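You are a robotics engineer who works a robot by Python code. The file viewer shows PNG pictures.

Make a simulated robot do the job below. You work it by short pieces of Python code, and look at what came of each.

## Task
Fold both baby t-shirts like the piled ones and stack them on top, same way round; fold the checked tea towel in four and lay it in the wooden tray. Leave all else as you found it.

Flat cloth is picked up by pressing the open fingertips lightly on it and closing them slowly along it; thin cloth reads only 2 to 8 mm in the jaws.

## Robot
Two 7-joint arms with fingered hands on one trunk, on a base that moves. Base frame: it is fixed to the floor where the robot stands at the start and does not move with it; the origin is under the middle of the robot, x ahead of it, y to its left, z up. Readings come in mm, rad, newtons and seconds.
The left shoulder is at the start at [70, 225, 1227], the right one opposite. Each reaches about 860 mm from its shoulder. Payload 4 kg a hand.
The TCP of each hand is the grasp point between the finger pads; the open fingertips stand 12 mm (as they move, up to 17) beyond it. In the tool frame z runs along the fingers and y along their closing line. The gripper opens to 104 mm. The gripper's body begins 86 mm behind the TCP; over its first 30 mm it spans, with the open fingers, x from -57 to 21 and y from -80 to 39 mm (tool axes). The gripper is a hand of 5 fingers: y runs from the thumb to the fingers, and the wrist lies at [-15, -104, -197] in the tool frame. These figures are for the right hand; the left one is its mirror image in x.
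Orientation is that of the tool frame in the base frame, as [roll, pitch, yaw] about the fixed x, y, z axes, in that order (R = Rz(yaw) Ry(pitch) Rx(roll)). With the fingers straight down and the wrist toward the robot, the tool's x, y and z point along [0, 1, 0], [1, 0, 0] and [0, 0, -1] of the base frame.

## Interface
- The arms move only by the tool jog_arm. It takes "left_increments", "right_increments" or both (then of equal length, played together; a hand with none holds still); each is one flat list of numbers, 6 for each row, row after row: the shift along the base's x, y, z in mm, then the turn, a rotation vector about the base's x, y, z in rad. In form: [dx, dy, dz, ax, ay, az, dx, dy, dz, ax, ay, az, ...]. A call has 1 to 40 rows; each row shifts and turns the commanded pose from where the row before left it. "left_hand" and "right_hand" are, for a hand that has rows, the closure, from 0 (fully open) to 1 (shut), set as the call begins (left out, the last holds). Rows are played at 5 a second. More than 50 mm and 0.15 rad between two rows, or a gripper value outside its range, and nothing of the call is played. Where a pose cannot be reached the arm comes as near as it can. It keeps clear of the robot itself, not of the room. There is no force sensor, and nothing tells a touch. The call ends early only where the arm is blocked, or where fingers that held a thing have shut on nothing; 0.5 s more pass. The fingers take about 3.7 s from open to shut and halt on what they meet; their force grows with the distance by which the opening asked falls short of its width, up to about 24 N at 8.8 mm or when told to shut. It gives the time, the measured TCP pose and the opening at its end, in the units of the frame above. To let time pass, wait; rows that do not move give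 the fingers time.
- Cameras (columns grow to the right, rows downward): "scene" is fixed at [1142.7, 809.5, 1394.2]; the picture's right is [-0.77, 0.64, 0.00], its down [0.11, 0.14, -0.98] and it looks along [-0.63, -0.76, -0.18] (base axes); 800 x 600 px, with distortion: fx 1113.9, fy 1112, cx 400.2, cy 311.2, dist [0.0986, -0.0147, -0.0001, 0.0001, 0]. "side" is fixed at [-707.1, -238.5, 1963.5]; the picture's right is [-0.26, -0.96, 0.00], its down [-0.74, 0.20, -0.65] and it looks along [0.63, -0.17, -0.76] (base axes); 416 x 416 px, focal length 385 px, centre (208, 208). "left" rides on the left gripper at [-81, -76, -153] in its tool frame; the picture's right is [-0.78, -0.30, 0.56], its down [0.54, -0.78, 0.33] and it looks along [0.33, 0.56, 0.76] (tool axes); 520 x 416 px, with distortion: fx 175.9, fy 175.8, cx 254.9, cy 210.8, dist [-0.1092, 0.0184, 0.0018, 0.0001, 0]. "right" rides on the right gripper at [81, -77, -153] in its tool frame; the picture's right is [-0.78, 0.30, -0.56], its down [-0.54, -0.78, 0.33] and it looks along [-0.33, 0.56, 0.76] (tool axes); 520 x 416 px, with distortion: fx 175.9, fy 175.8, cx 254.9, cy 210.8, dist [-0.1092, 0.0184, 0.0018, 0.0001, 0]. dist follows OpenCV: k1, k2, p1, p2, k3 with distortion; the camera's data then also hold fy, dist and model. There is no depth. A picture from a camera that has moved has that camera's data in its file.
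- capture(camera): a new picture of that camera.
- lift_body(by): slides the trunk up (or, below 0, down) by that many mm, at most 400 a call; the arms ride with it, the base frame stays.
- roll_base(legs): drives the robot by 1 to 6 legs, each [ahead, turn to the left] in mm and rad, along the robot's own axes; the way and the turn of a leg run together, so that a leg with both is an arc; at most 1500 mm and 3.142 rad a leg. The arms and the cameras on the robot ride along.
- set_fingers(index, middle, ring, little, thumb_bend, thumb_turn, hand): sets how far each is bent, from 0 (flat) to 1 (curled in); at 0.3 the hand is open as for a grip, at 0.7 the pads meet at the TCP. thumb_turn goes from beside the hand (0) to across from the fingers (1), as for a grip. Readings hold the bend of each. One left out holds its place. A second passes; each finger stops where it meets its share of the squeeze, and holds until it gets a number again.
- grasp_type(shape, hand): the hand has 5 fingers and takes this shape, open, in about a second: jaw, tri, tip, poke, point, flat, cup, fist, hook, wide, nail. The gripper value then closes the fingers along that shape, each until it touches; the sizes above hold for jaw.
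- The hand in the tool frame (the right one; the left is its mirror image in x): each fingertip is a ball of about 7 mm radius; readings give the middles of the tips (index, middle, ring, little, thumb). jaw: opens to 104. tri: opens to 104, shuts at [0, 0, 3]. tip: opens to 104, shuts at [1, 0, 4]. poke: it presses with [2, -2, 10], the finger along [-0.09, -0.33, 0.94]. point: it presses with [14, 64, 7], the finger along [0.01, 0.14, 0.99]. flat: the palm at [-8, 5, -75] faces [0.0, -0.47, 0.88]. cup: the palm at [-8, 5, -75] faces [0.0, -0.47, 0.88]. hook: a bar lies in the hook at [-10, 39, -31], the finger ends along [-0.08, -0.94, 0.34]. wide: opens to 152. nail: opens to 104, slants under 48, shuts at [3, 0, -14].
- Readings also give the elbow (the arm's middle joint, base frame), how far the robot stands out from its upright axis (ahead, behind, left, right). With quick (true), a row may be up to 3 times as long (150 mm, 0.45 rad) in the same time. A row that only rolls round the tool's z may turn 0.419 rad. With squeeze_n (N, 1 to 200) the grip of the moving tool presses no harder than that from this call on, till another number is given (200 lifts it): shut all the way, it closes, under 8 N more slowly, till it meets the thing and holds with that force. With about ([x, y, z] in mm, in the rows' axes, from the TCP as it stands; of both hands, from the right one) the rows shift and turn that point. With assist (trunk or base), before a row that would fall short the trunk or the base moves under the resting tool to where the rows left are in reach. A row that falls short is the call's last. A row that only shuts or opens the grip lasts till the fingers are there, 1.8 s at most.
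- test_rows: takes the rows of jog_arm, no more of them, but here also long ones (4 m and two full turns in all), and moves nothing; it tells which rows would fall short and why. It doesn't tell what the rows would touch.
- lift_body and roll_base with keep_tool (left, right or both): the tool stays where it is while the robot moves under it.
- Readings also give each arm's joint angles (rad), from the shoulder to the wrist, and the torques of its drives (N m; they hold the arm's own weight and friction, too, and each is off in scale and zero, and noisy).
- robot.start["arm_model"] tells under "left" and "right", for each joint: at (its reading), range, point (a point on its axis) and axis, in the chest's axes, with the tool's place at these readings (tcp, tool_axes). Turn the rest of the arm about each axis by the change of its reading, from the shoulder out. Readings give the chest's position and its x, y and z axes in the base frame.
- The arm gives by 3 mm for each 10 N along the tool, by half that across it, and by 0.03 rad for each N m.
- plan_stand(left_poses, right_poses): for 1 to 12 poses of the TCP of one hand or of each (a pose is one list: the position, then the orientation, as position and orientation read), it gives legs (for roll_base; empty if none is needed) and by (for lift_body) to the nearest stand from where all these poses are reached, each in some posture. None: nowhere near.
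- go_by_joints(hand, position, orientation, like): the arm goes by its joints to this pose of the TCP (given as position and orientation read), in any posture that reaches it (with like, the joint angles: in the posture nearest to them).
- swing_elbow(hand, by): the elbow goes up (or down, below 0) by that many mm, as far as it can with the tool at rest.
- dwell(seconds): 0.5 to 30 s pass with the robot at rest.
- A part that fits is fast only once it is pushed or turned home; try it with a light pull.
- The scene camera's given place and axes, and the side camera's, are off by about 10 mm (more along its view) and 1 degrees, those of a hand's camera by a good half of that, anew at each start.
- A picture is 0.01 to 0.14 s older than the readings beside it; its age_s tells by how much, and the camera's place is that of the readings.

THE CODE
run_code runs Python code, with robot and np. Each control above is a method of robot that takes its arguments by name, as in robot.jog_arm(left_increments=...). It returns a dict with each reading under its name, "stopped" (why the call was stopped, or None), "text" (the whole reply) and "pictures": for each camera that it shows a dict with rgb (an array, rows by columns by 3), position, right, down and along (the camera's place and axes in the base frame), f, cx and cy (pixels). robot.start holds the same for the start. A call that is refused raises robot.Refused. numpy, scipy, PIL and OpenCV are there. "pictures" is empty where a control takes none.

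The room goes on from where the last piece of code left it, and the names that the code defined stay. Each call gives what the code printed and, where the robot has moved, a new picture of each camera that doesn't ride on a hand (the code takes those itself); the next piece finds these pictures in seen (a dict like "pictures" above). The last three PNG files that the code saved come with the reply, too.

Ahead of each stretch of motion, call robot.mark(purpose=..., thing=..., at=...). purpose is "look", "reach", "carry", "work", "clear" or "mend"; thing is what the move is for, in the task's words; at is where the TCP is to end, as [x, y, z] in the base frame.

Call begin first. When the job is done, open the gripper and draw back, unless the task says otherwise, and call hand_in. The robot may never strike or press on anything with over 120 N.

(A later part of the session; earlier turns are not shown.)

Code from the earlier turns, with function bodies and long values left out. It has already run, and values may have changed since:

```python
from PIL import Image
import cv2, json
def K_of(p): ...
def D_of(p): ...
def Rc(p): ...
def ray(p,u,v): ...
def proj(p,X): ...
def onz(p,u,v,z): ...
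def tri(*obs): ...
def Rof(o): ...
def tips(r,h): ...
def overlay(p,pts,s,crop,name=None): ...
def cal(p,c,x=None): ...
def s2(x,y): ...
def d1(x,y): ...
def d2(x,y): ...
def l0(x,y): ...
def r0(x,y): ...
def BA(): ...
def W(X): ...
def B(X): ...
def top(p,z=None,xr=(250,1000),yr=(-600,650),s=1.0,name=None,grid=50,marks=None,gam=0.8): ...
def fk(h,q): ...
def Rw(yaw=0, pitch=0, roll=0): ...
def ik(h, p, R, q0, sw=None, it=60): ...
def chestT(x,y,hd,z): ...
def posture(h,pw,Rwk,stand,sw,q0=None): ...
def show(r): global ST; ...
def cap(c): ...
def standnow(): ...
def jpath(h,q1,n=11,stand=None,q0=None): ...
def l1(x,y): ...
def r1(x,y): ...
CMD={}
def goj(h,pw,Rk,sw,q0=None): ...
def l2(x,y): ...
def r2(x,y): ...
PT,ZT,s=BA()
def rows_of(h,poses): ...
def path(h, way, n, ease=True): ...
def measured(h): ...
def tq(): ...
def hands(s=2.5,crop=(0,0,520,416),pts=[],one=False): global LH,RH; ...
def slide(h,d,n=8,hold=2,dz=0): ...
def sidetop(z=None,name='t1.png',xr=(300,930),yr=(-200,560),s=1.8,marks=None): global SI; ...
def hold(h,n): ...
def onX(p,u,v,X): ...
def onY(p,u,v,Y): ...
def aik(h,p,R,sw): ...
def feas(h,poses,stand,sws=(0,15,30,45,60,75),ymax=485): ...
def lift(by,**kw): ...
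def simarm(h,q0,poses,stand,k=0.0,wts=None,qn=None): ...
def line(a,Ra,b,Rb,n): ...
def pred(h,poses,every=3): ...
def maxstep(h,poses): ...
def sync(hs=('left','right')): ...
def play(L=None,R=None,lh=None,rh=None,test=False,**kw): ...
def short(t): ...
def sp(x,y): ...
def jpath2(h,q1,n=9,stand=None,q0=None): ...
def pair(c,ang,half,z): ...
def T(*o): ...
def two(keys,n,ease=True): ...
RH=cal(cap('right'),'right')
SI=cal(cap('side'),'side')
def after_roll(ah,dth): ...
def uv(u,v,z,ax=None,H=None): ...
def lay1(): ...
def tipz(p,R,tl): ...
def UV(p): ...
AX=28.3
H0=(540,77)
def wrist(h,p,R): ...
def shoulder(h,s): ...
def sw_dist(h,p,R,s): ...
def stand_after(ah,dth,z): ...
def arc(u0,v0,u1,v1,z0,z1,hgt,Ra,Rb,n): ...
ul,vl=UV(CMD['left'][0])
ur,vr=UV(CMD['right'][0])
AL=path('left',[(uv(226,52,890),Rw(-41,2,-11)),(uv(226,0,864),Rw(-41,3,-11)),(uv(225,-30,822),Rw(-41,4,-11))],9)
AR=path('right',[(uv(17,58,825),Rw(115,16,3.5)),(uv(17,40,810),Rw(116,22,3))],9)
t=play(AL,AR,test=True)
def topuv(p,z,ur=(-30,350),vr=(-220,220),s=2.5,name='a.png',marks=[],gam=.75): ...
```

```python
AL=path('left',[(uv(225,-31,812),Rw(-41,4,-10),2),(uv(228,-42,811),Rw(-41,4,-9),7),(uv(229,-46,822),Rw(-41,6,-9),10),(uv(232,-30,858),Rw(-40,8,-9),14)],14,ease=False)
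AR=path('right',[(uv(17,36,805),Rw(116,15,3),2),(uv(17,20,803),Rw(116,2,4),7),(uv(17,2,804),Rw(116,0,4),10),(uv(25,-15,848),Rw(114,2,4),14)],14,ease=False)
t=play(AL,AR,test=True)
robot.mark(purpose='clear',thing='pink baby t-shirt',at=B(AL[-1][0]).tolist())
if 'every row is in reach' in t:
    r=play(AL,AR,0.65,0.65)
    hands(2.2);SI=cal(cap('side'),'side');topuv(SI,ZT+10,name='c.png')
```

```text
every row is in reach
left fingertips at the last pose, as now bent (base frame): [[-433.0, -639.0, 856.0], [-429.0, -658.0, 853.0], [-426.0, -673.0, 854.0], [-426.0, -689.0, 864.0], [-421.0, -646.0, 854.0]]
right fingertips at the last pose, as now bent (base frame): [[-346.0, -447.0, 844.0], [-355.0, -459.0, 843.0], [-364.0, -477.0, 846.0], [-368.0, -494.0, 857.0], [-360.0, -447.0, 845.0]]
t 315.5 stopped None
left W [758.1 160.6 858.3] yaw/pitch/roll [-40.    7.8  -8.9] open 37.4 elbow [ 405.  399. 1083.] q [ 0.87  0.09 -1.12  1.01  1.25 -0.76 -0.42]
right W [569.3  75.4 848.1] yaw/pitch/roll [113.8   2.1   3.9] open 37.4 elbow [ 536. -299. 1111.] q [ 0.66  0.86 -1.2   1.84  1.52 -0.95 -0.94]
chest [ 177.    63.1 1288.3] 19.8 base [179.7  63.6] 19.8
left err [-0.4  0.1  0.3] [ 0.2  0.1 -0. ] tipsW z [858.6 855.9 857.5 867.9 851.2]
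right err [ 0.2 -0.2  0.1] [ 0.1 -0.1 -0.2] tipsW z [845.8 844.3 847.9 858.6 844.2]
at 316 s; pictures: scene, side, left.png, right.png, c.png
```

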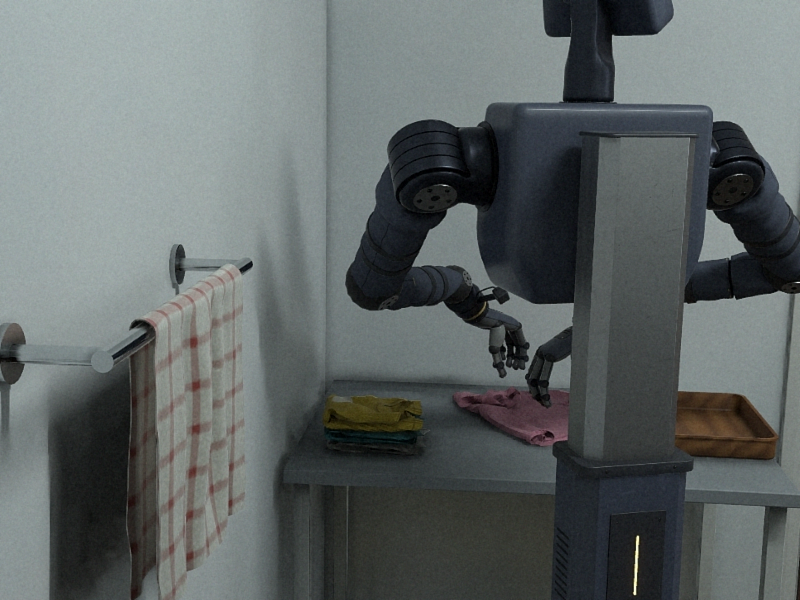

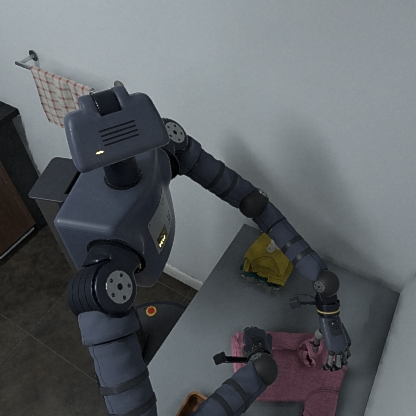

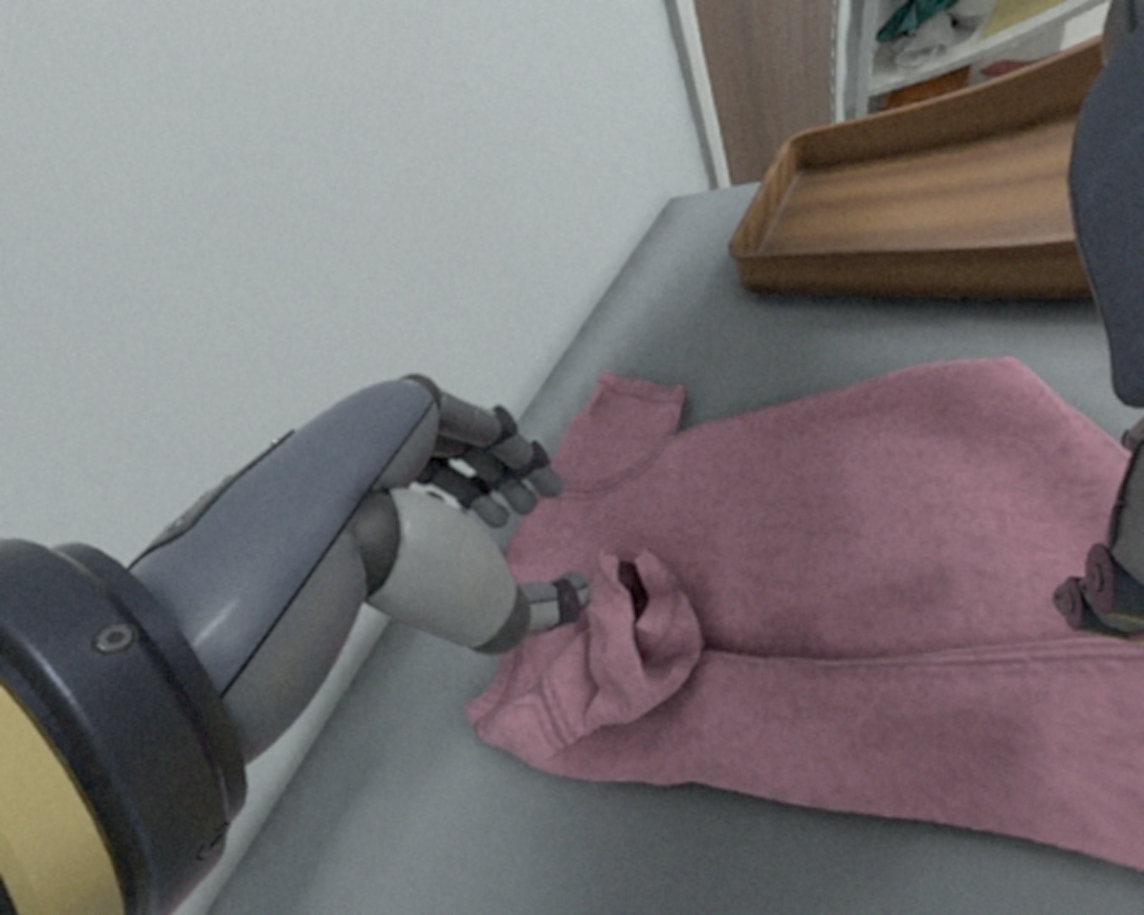

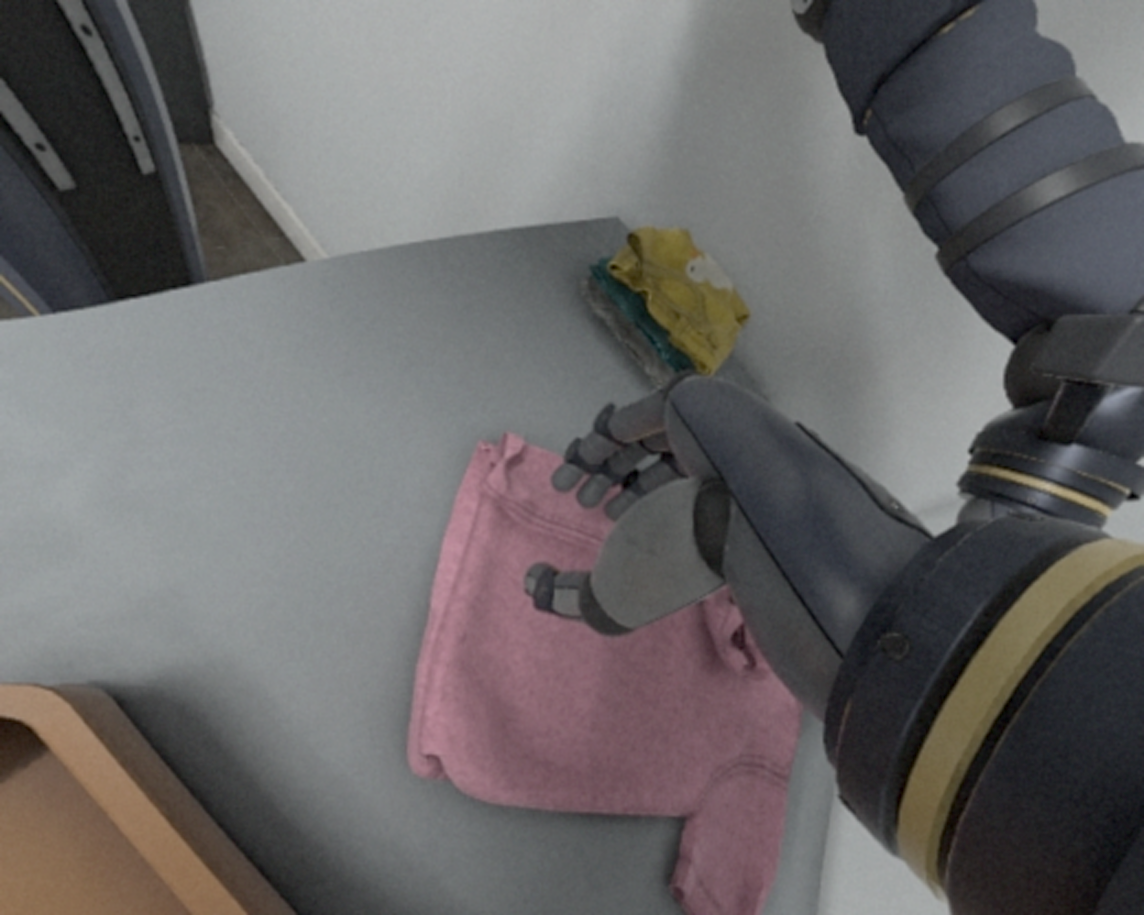

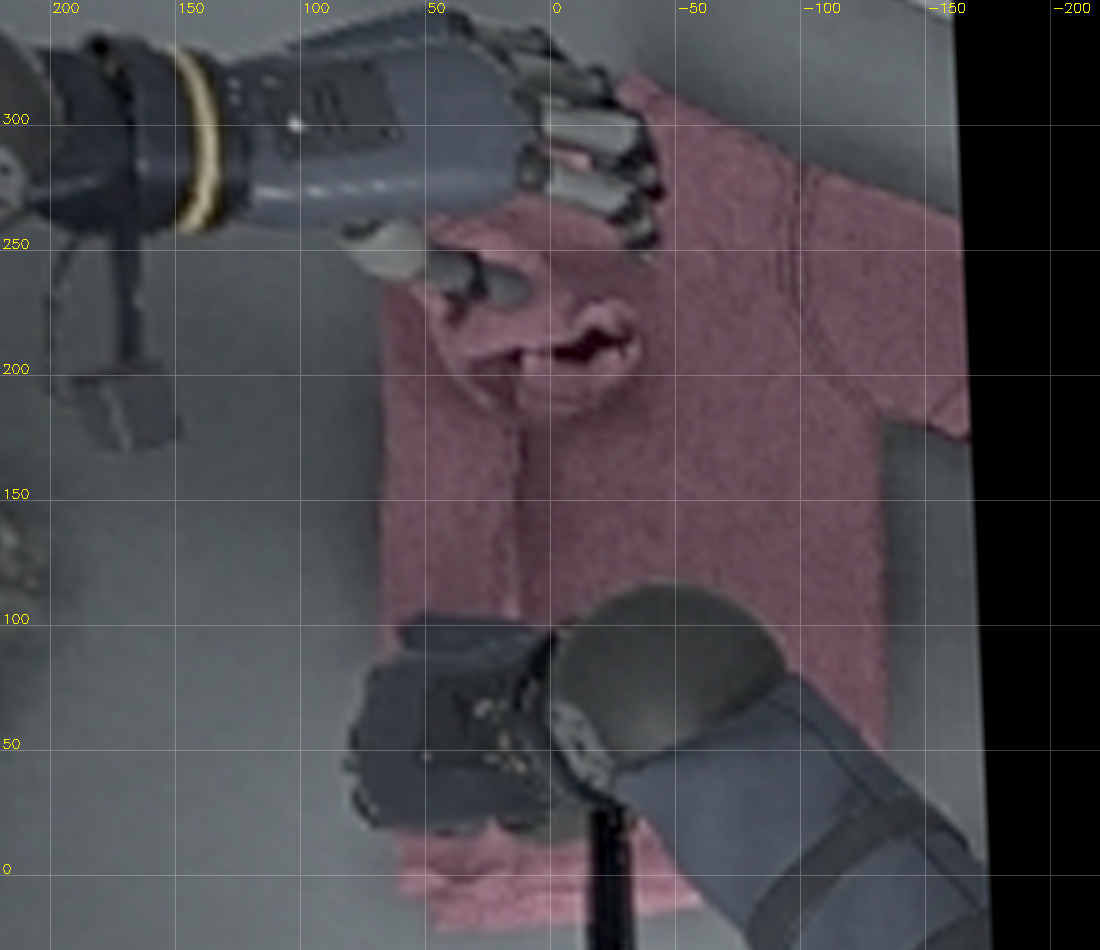

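```python
overlay(LH,[],7,(200,225,345,365),'a.png');overlay(RH,[],6,(170,180,370,390),'b.png')
SC=cal(cap('scene'),'scene');overlay(SC,[],11,(445,375,575,455),'c.png');
```

```text
at 316 s; pictures: a.png, b.png, c.png
```

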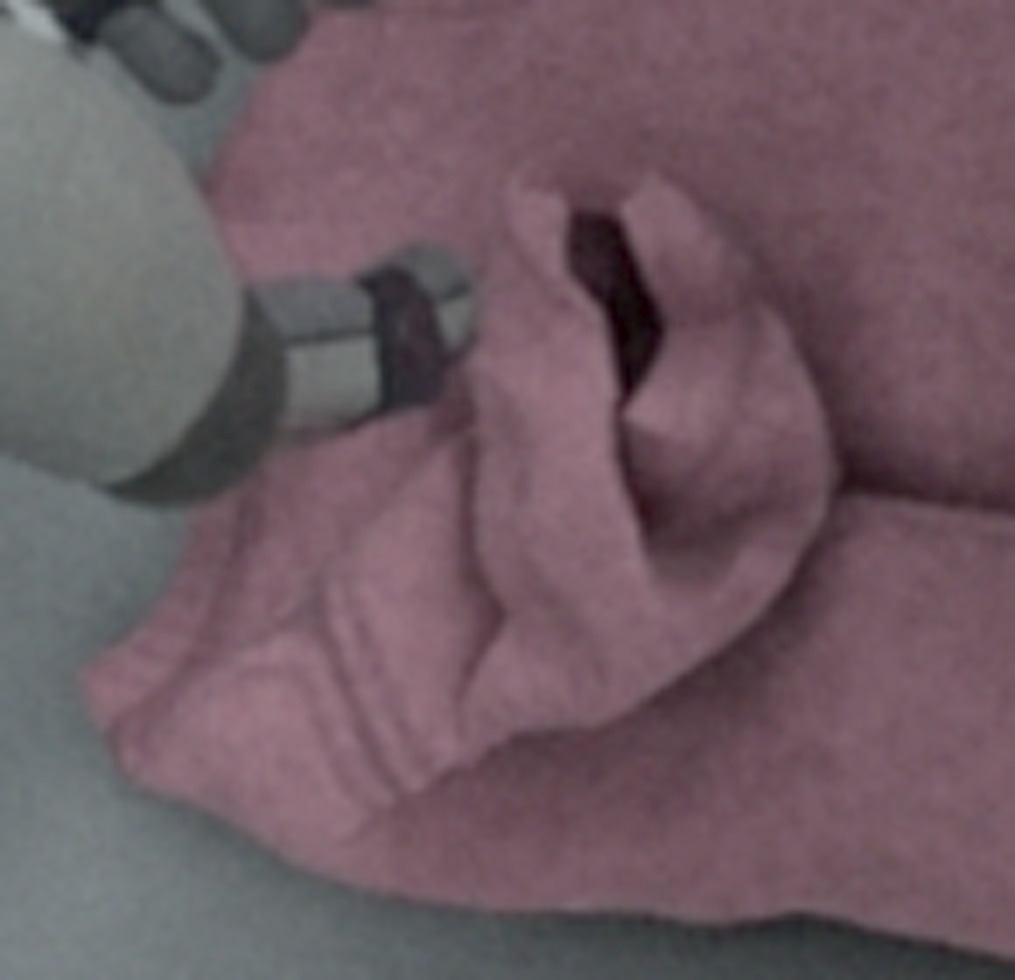

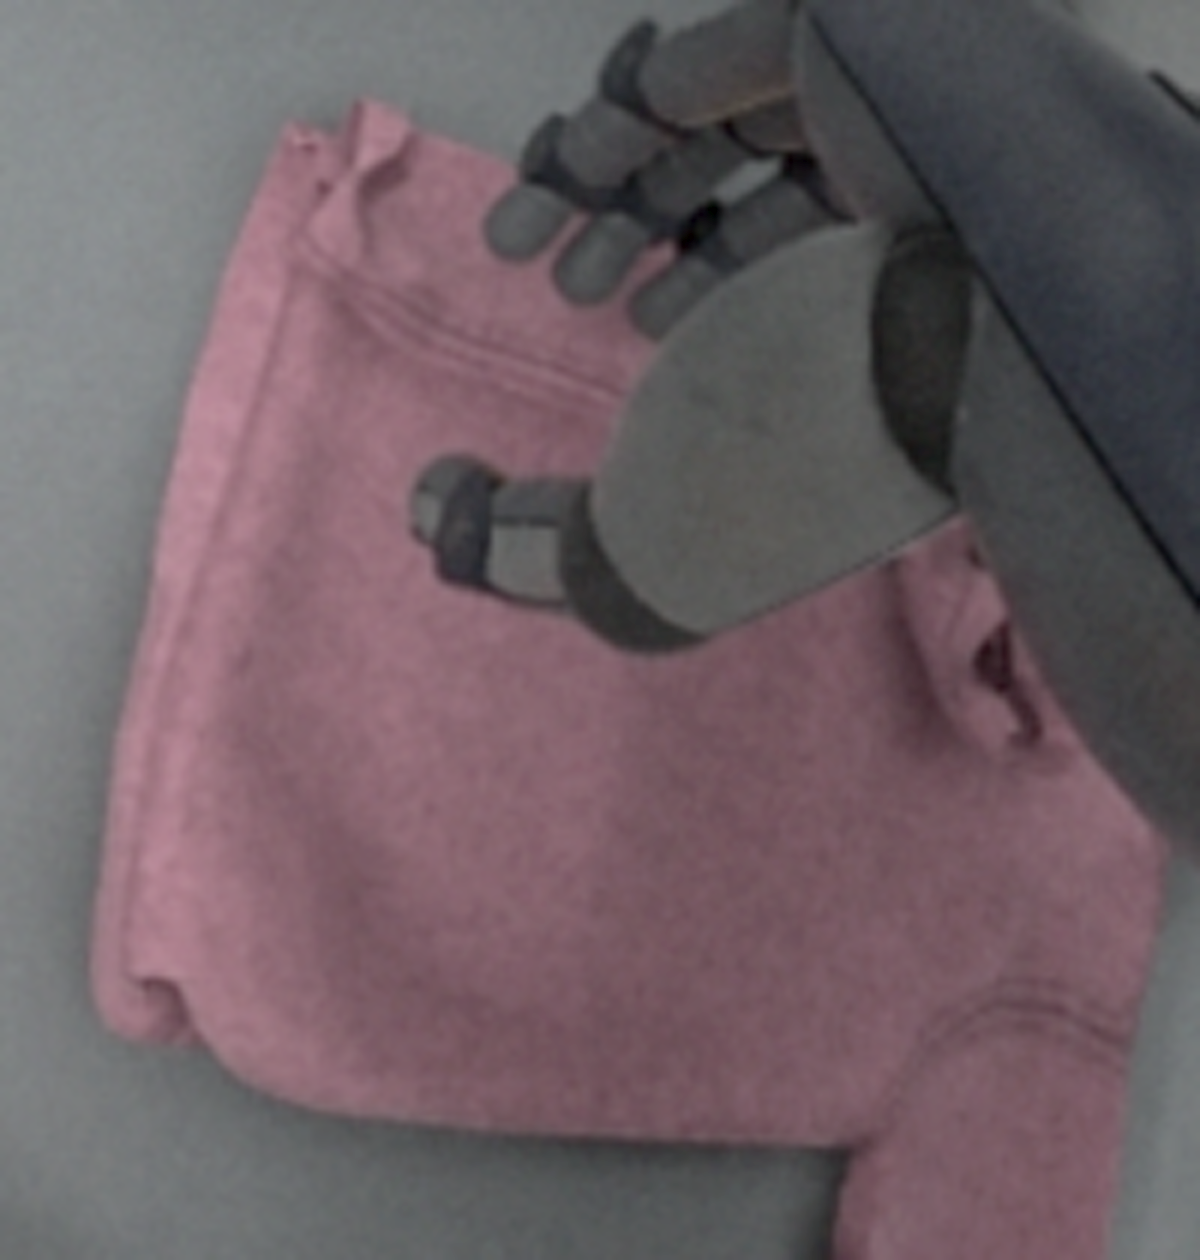

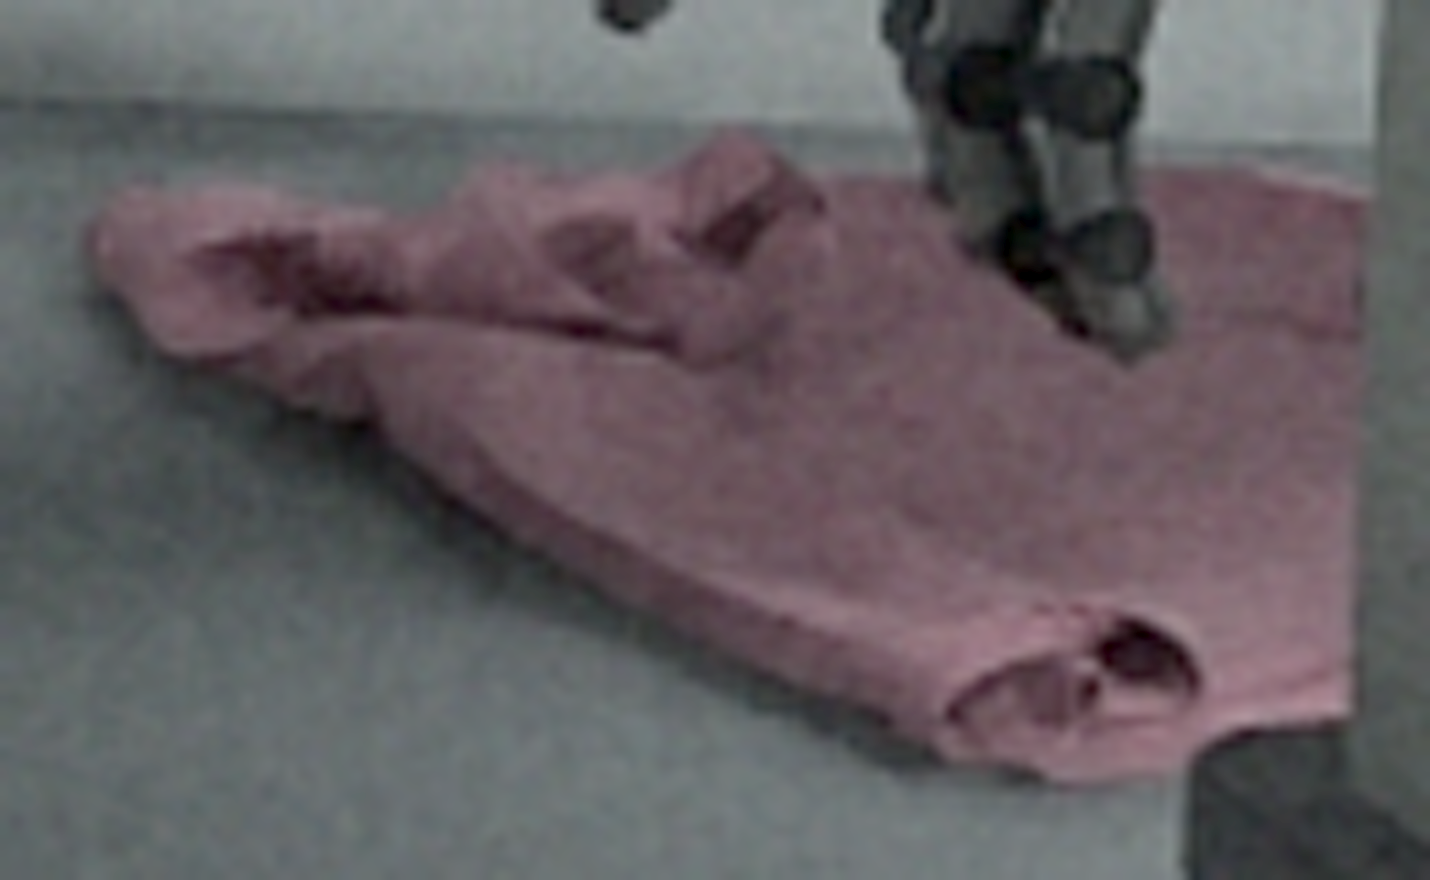

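```python
Ra=Rw(-56,10,-6);Rb=Rw(-56,3,-6)
p0=uv(205,39,797.3);d=Ra[:,1].copy();d[2]=0;d/=np.linalg.norm(d)
p1=p0+37*d;p1[2]=797.3
A1=path('left',[(uv(215,15,850),Rw(-50,9,-7)),(p0+[0,0,22],Ra),(p0,Ra)],10)
sv=dict(CMD);CMD['left']=A1[-1];A2=path('left',[(p1,Rb)],13,ease=False);CMD.update(sv)
pred('left',A1+A2,5)
t=play(A1+A2,None,test=True)
if 'every row is in reach' in t:
    robot.mark(purpose='work',thing='pink baby t-shirt',at=B(p1).tolist())
    r=play(A1,None,0.86);print([ (UV(x).tolist(),round(x[2],1)) for x in W(tips(r,'left'))])
    hands(2.2);
```

```text
left 4 [719. 195. 848.] E [ 378.  433. 1072.] [ 0.82  0.22 -1.1   1.11  1.4  -0.83 -0.7 ]
    left 9 [702. 209. 797.] E [ 368.  422. 1057.] [ 0.75  0.2  -1.07  0.97  1.52 -0.84 -1.01]
    left 14 [710. 197. 797.] E [ 382.  409. 1064.] [ 0.79  0.15 -1.1   0.93  1.48 -0.84 -0.95]
    left 19 [718. 185. 797.] E [ 397.  394. 1071.] [ 0.83  0.09 -1.13  0.86  1.44 -0.85 -0.9 ]
    left 22 [723. 178. 797.] E [ 405.  384. 1076.] [ 0.85  0.05 -1.15  0.82  1.42 -0.86 -0.88]
every row is in reach
left fingertips at the last pose, as now bent (base frame): [[-414.0, -622.0, 796.0], [-418.0, -638.0, 794.0], [-422.0, -654.0, 796.0], [-426.0, -671.0, 807.0], [-365.0, -638.0, 794.0]]
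t 317.9 stopped None
left W [701.2 208.8 798.2] yaw/pitch/roll [-56.    9.7  -6.2] open 16.4 elbow [ 367.  422. 1056.] q [ 0.75  0.2  -1.05  0.98  1.5  -0.85 -1.  ]
right W [568.9  75.5 848. ] yaw/pitch/roll [113.9   2.1   3.9] open 37.4 elbow [ 536. -299. 1111.] q [ 0.66  0.86 -1.2   1.84  1.52 -0.95 -0.94]
chest [ 176.7   63.3 1288.3] 19.8 base [179.7  63.6] 19.8
left err [-0.8  0.3  0.9] [ 0.1  0.3 -0. ] tipsW z [796.4 795.2 798.4 808.6 792.7]
right err [-0.2 -0.2  0. ] [ 0.1 -0.1 -0.1] tipsW z [845.7 844.2 847.8 858.5 844.1]
[([199.6, 24.5], np.float64(796.4)), ([216.3, 25.2], np.float64(795.2)), ([233.6, 27.1], np.float64(798.4)), ([249.9, 28.3], np.float64(808.6)), ([202.6, 53.3], np.float64(792.7))]
at 318 s; pictures: scene, side, left.png, right.png
```

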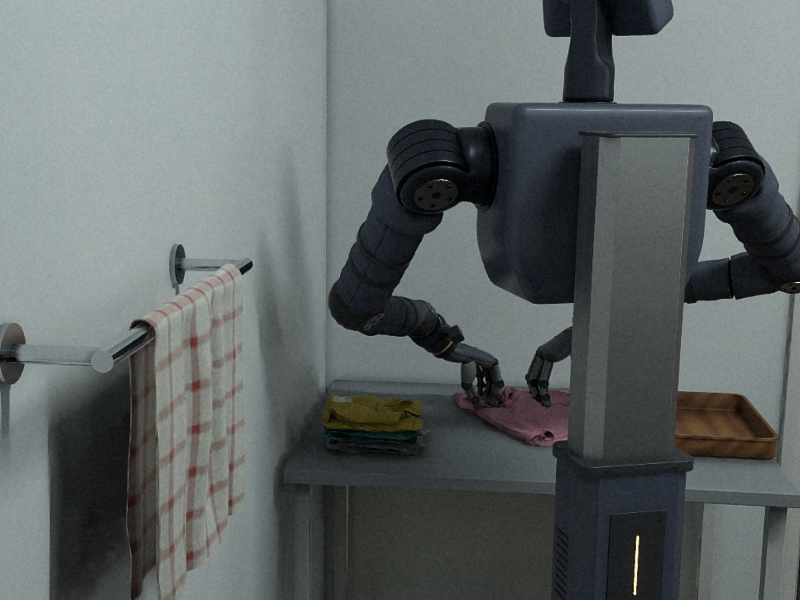

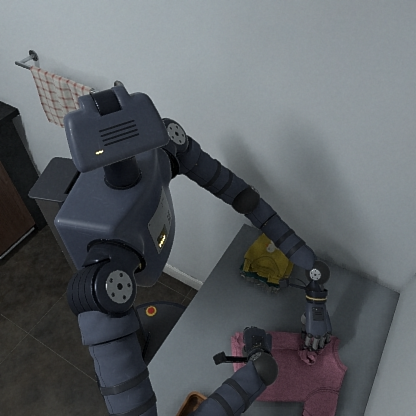

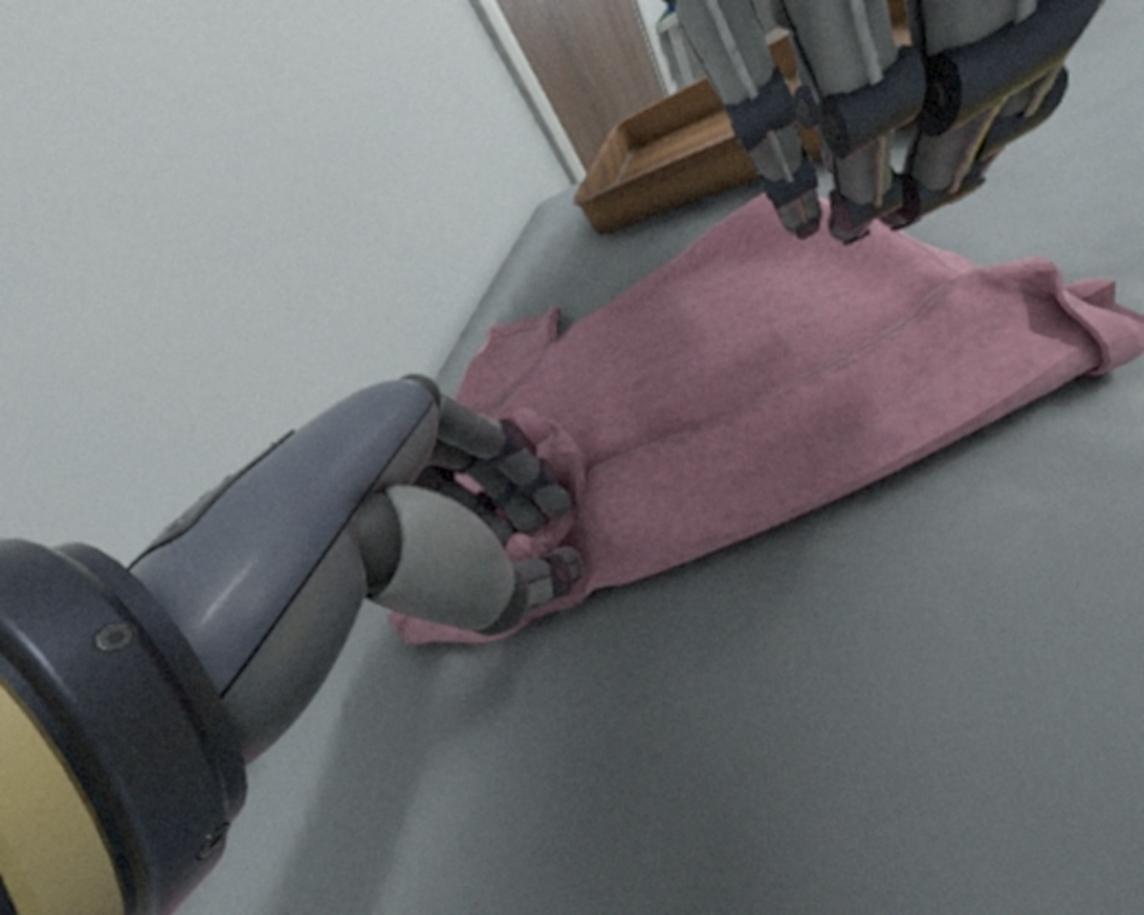

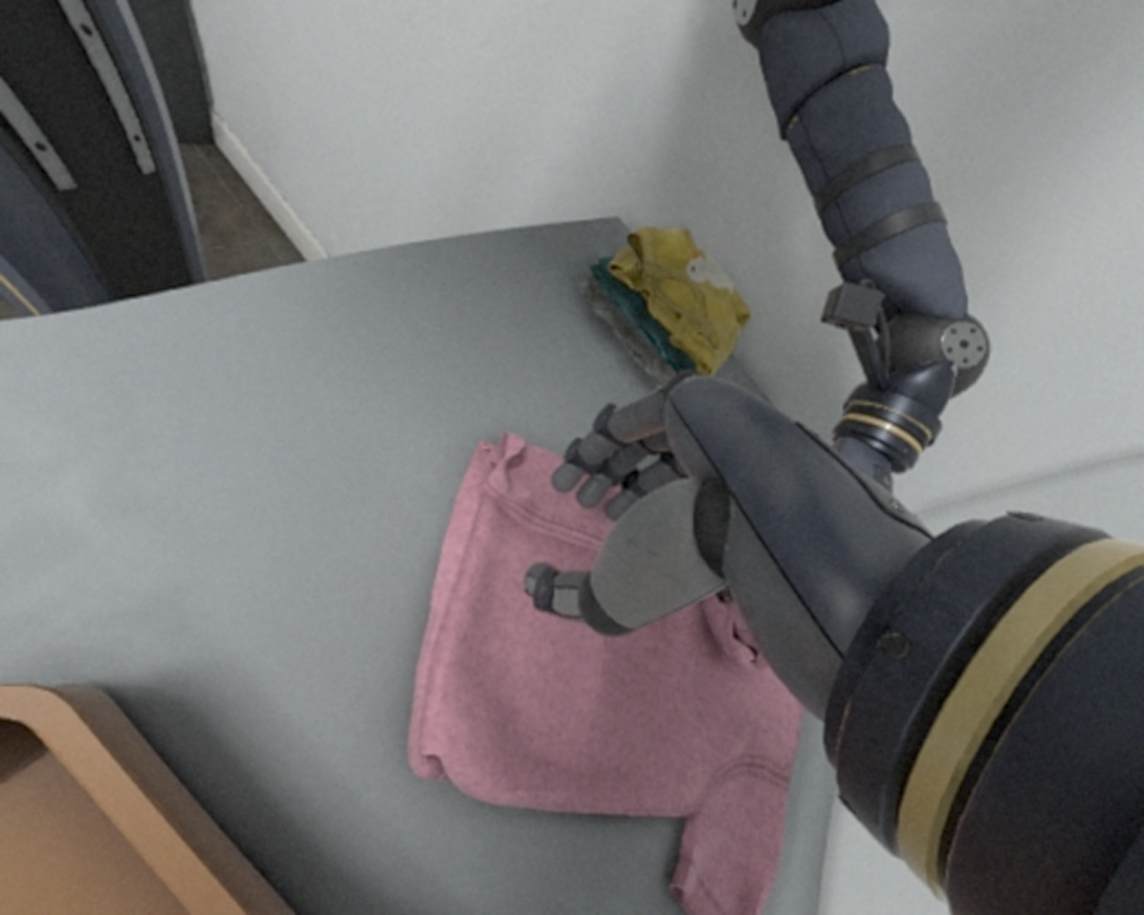

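```python
p1[2]=797.0
A2=path('left',[(p1,Rb)],13,ease=False)
r=play(A2,None,0.12);print([ (UV(x).tolist(),round(x[2],1)) for x in W(tips(r,'left'))])
hands(2.2);SI=cal(cap('side'),'side');topuv(SI,ZT+10,name='c.png');
```

```text
t 321.1 stopped None
left W [722.3 177.3 798.1] yaw/pitch/roll [-56.    3.   -5.8] open 90.9 elbow [ 405.  386. 1076.] q [ 0.85  0.06 -1.16  0.84  1.42 -0.86 -0.87]
right W [569.   75.4 847.9] yaw/pitch/roll [113.9   2.1   3.9] open 37.4 elbow [ 536. -299. 1111.] q [ 0.66  0.86 -1.2   1.84  1.52 -0.95 -0.93]
chest [ 176.9   63.3 1287.5] 19.8 base [179.7  63.6] 19.8
left err [-0.4 -0.6  1.1] [ 0.1 -0.2  0. ] tipsW z [798.  796.3 798.4 812.5 792.7]
right err [-0.1 -0.2 -0.1] [ 0.1 -0.1 -0.1] tipsW z [845.6 844.1 847.7 858.4 844. ]
[([206.4, -51.6], np.float64(798.0)), ([223.5, -48.8], np.float64(796.3)), ([240.6, -48.6], np.float64(798.4)), ([257.4, -44.9], np.float64(812.5)), ([202.3, 54.4], np.float64(792.7))]
at 321 s; pictures: scene, side, left.png, right.png, c.png
```

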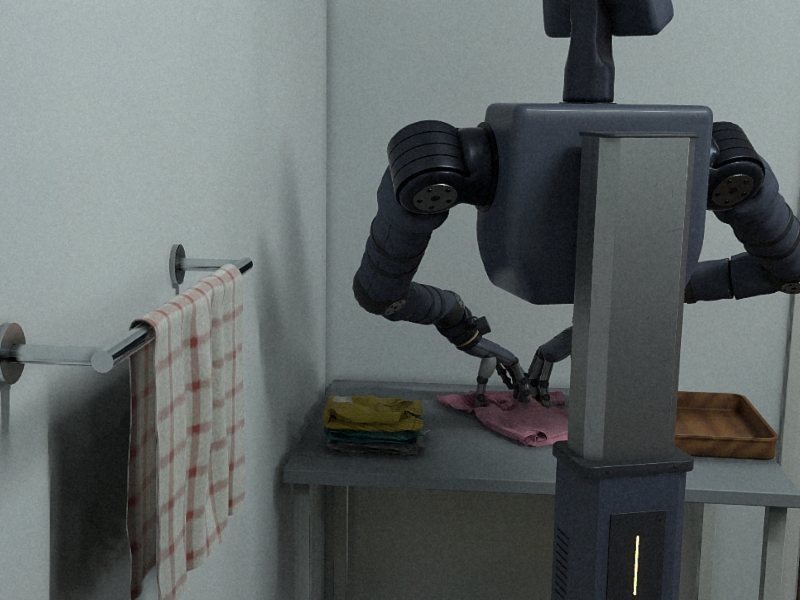

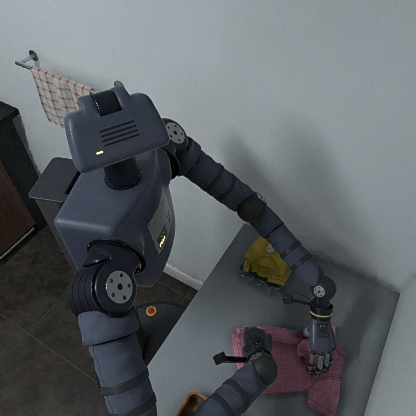

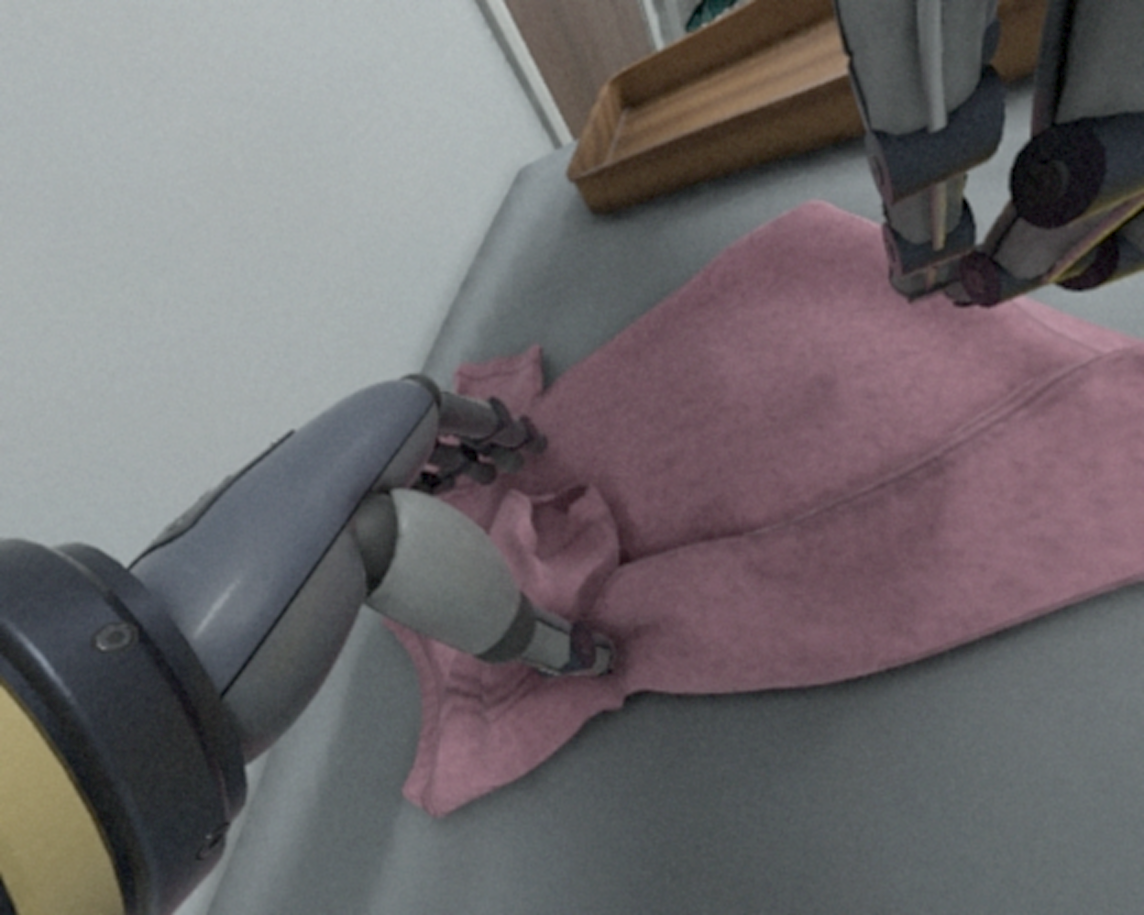

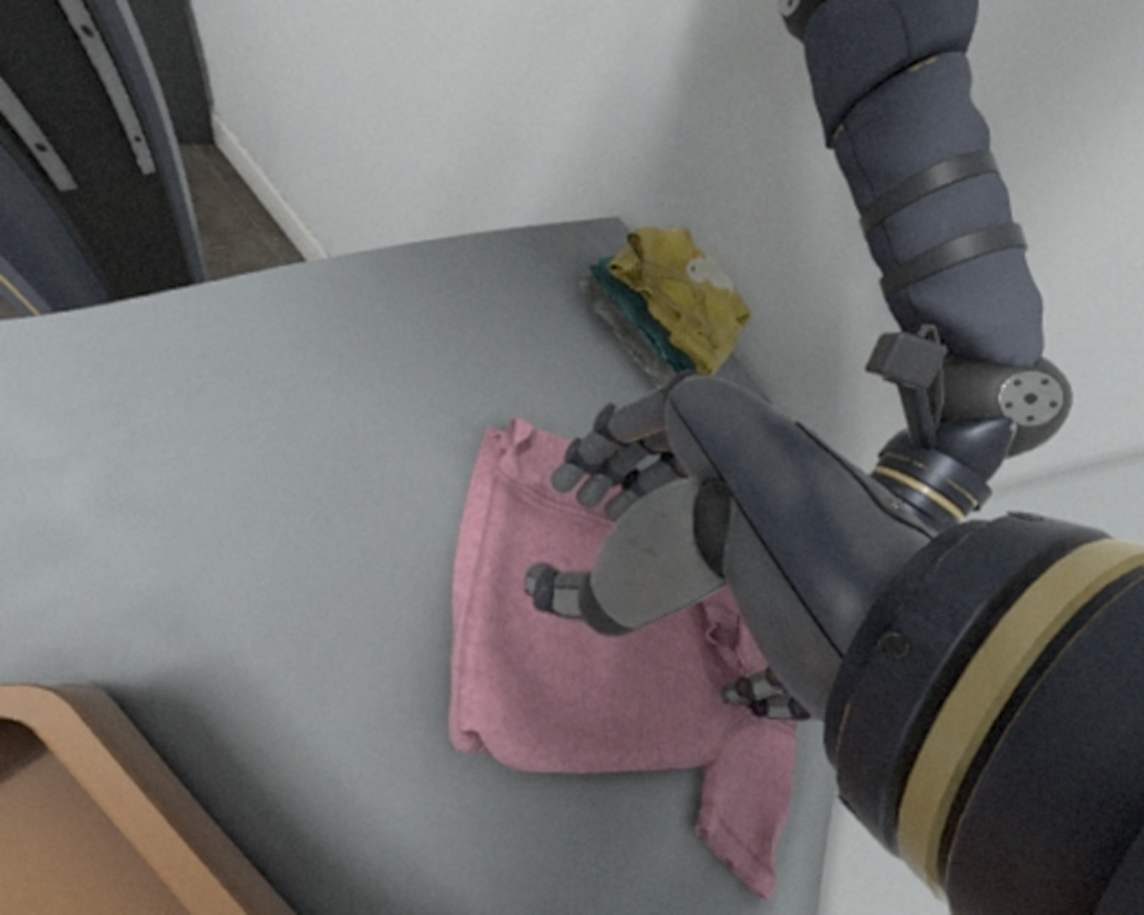

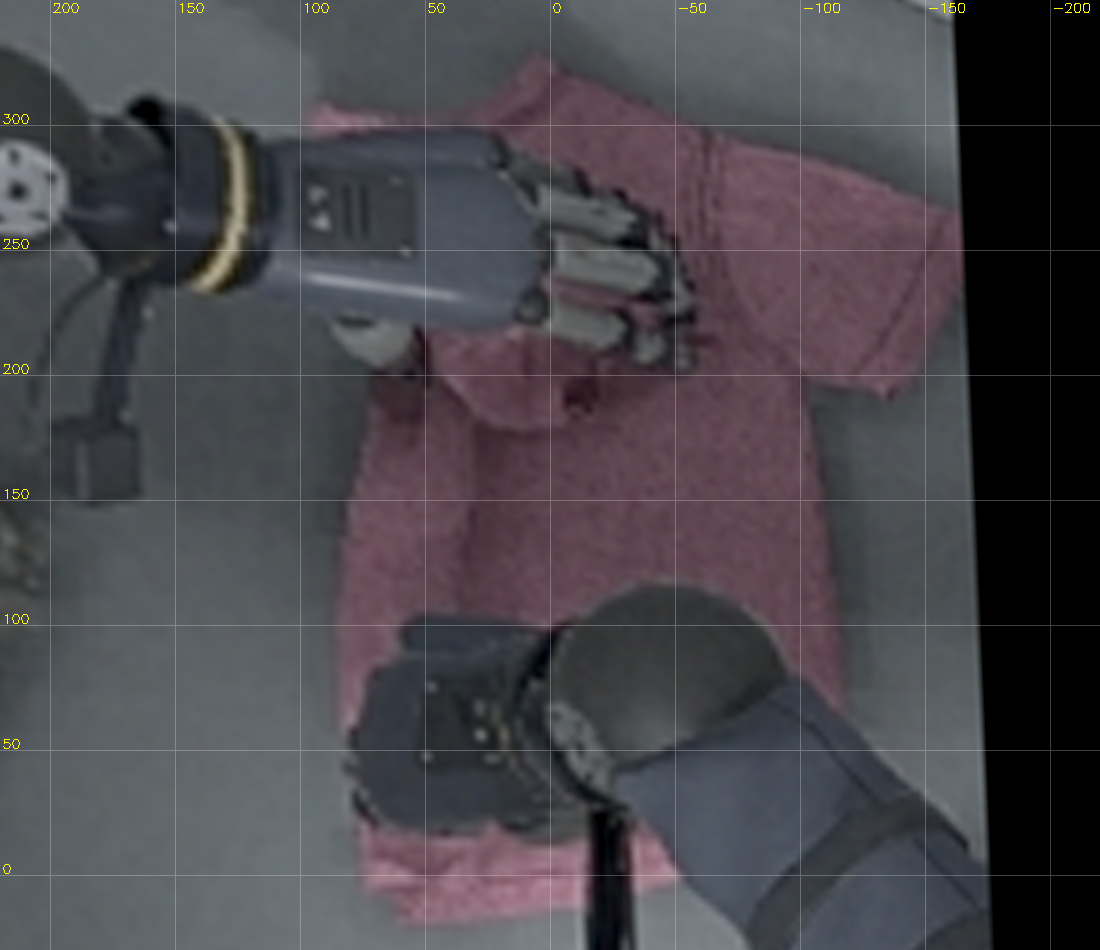

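```python
AL=path('left',[(uv(206,4,835),Rw(-55,5,-6)),(uv(170,15,885),Rw(-50,8,-6)),(uv(110,20,905),Rw(-48,8,-5))],10)
AR=path('right',[(uv(45,-80,890),Rw(105,2,5)),(uv(130,-160,905),Rw(92,3,6))],10)
print(maxstep('left',AL),maxstep('right',AR));pred('left',AL,5);pred('right',AR,5)
t=play(AL,AR,test=True)
if 'every row is in reach' in t:
    robot.mark(purpose='reach',thing='pink baby t-shirt',at=B(uv(20,-105,795)).tolist())
    r=play(AL,AR,0.12,0.6)
    hands(2.2);SI=cal(cap('side'),'side');topuv(RH,ZT+8,name='c.png')
```

```text
(np.float64(22.2), np.float64(0.033)) (np.float64(23.3), np.float64(0.048))
    left 4 [696. 174. 874.] E [ 375.  448. 1079.] [ 0.85  0.27 -1.17  1.31  1.28 -0.85 -0.47]
    left 9 [627. 147. 905.] E [ 338.  478. 1069.] [ 0.77  0.4  -1.2   1.72  0.97 -0.88 -0.05]
    right 4 [632.  21. 894.] E [ 530. -339. 1151.] [ 0.69  1.03 -1.09  1.82  1.69 -0.97 -0.93]
    right 9 [730.  -2. 905.] E [ 546. -323. 1152.] [ 0.77  0.97 -1.02  1.52  1.8  -1.04 -1.  ]
every row is in reach
left fingertips at the last pose, as now bent (base frame): [[-397.0, -534.0, 910.0], [-397.0, -551.0, 908.0], [-399.0, -569.0, 911.0], [-397.0, -585.0, 925.0], [-291.0, -547.0, 895.0]]
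right fingertips at the last pose, as now bent (base frame): [[-500.0, -523.0, 903.0], [-511.0, -536.0, 901.0], [-523.0, -547.0, 904.0], [-533.0, -560.0, 914.0], [-541.0, -492.0, 901.0]]
t 323.7 stopped None
left W [626.4 146.6 905.9] yaw/pitch/roll [-48.2   7.7  -5.1] open 91.3 elbow [ 337.  477. 1069.] q [ 0.77  0.4  -1.2   1.72  0.98 -0.89 -0.05]
right W [729.9  -2.7 904.9] yaw/pitch/roll [92.1  3.1  6. ] open 40.7 elbow [ 546. -323. 1152.] q [ 0.77  0.98 -1.02  1.52  1.81 -1.04 -1.  ]
chest [ 176.8   63.3 1287.7] 19.8 base [179.7  63.6] 19.8
left err [-1.  -0.1  0.9] [ 0.2  0.3 -0.2] tipsW z [910.  908.5 910.9 925.  895.1]
right err [-0.4 -0.4 -0.1] [0.1 0.  0.1] tipsW z [903.6 901.9 903.3 913.5 900.3]
at 324 s; pictures: scene, side, left.png, right.png, c.png
```

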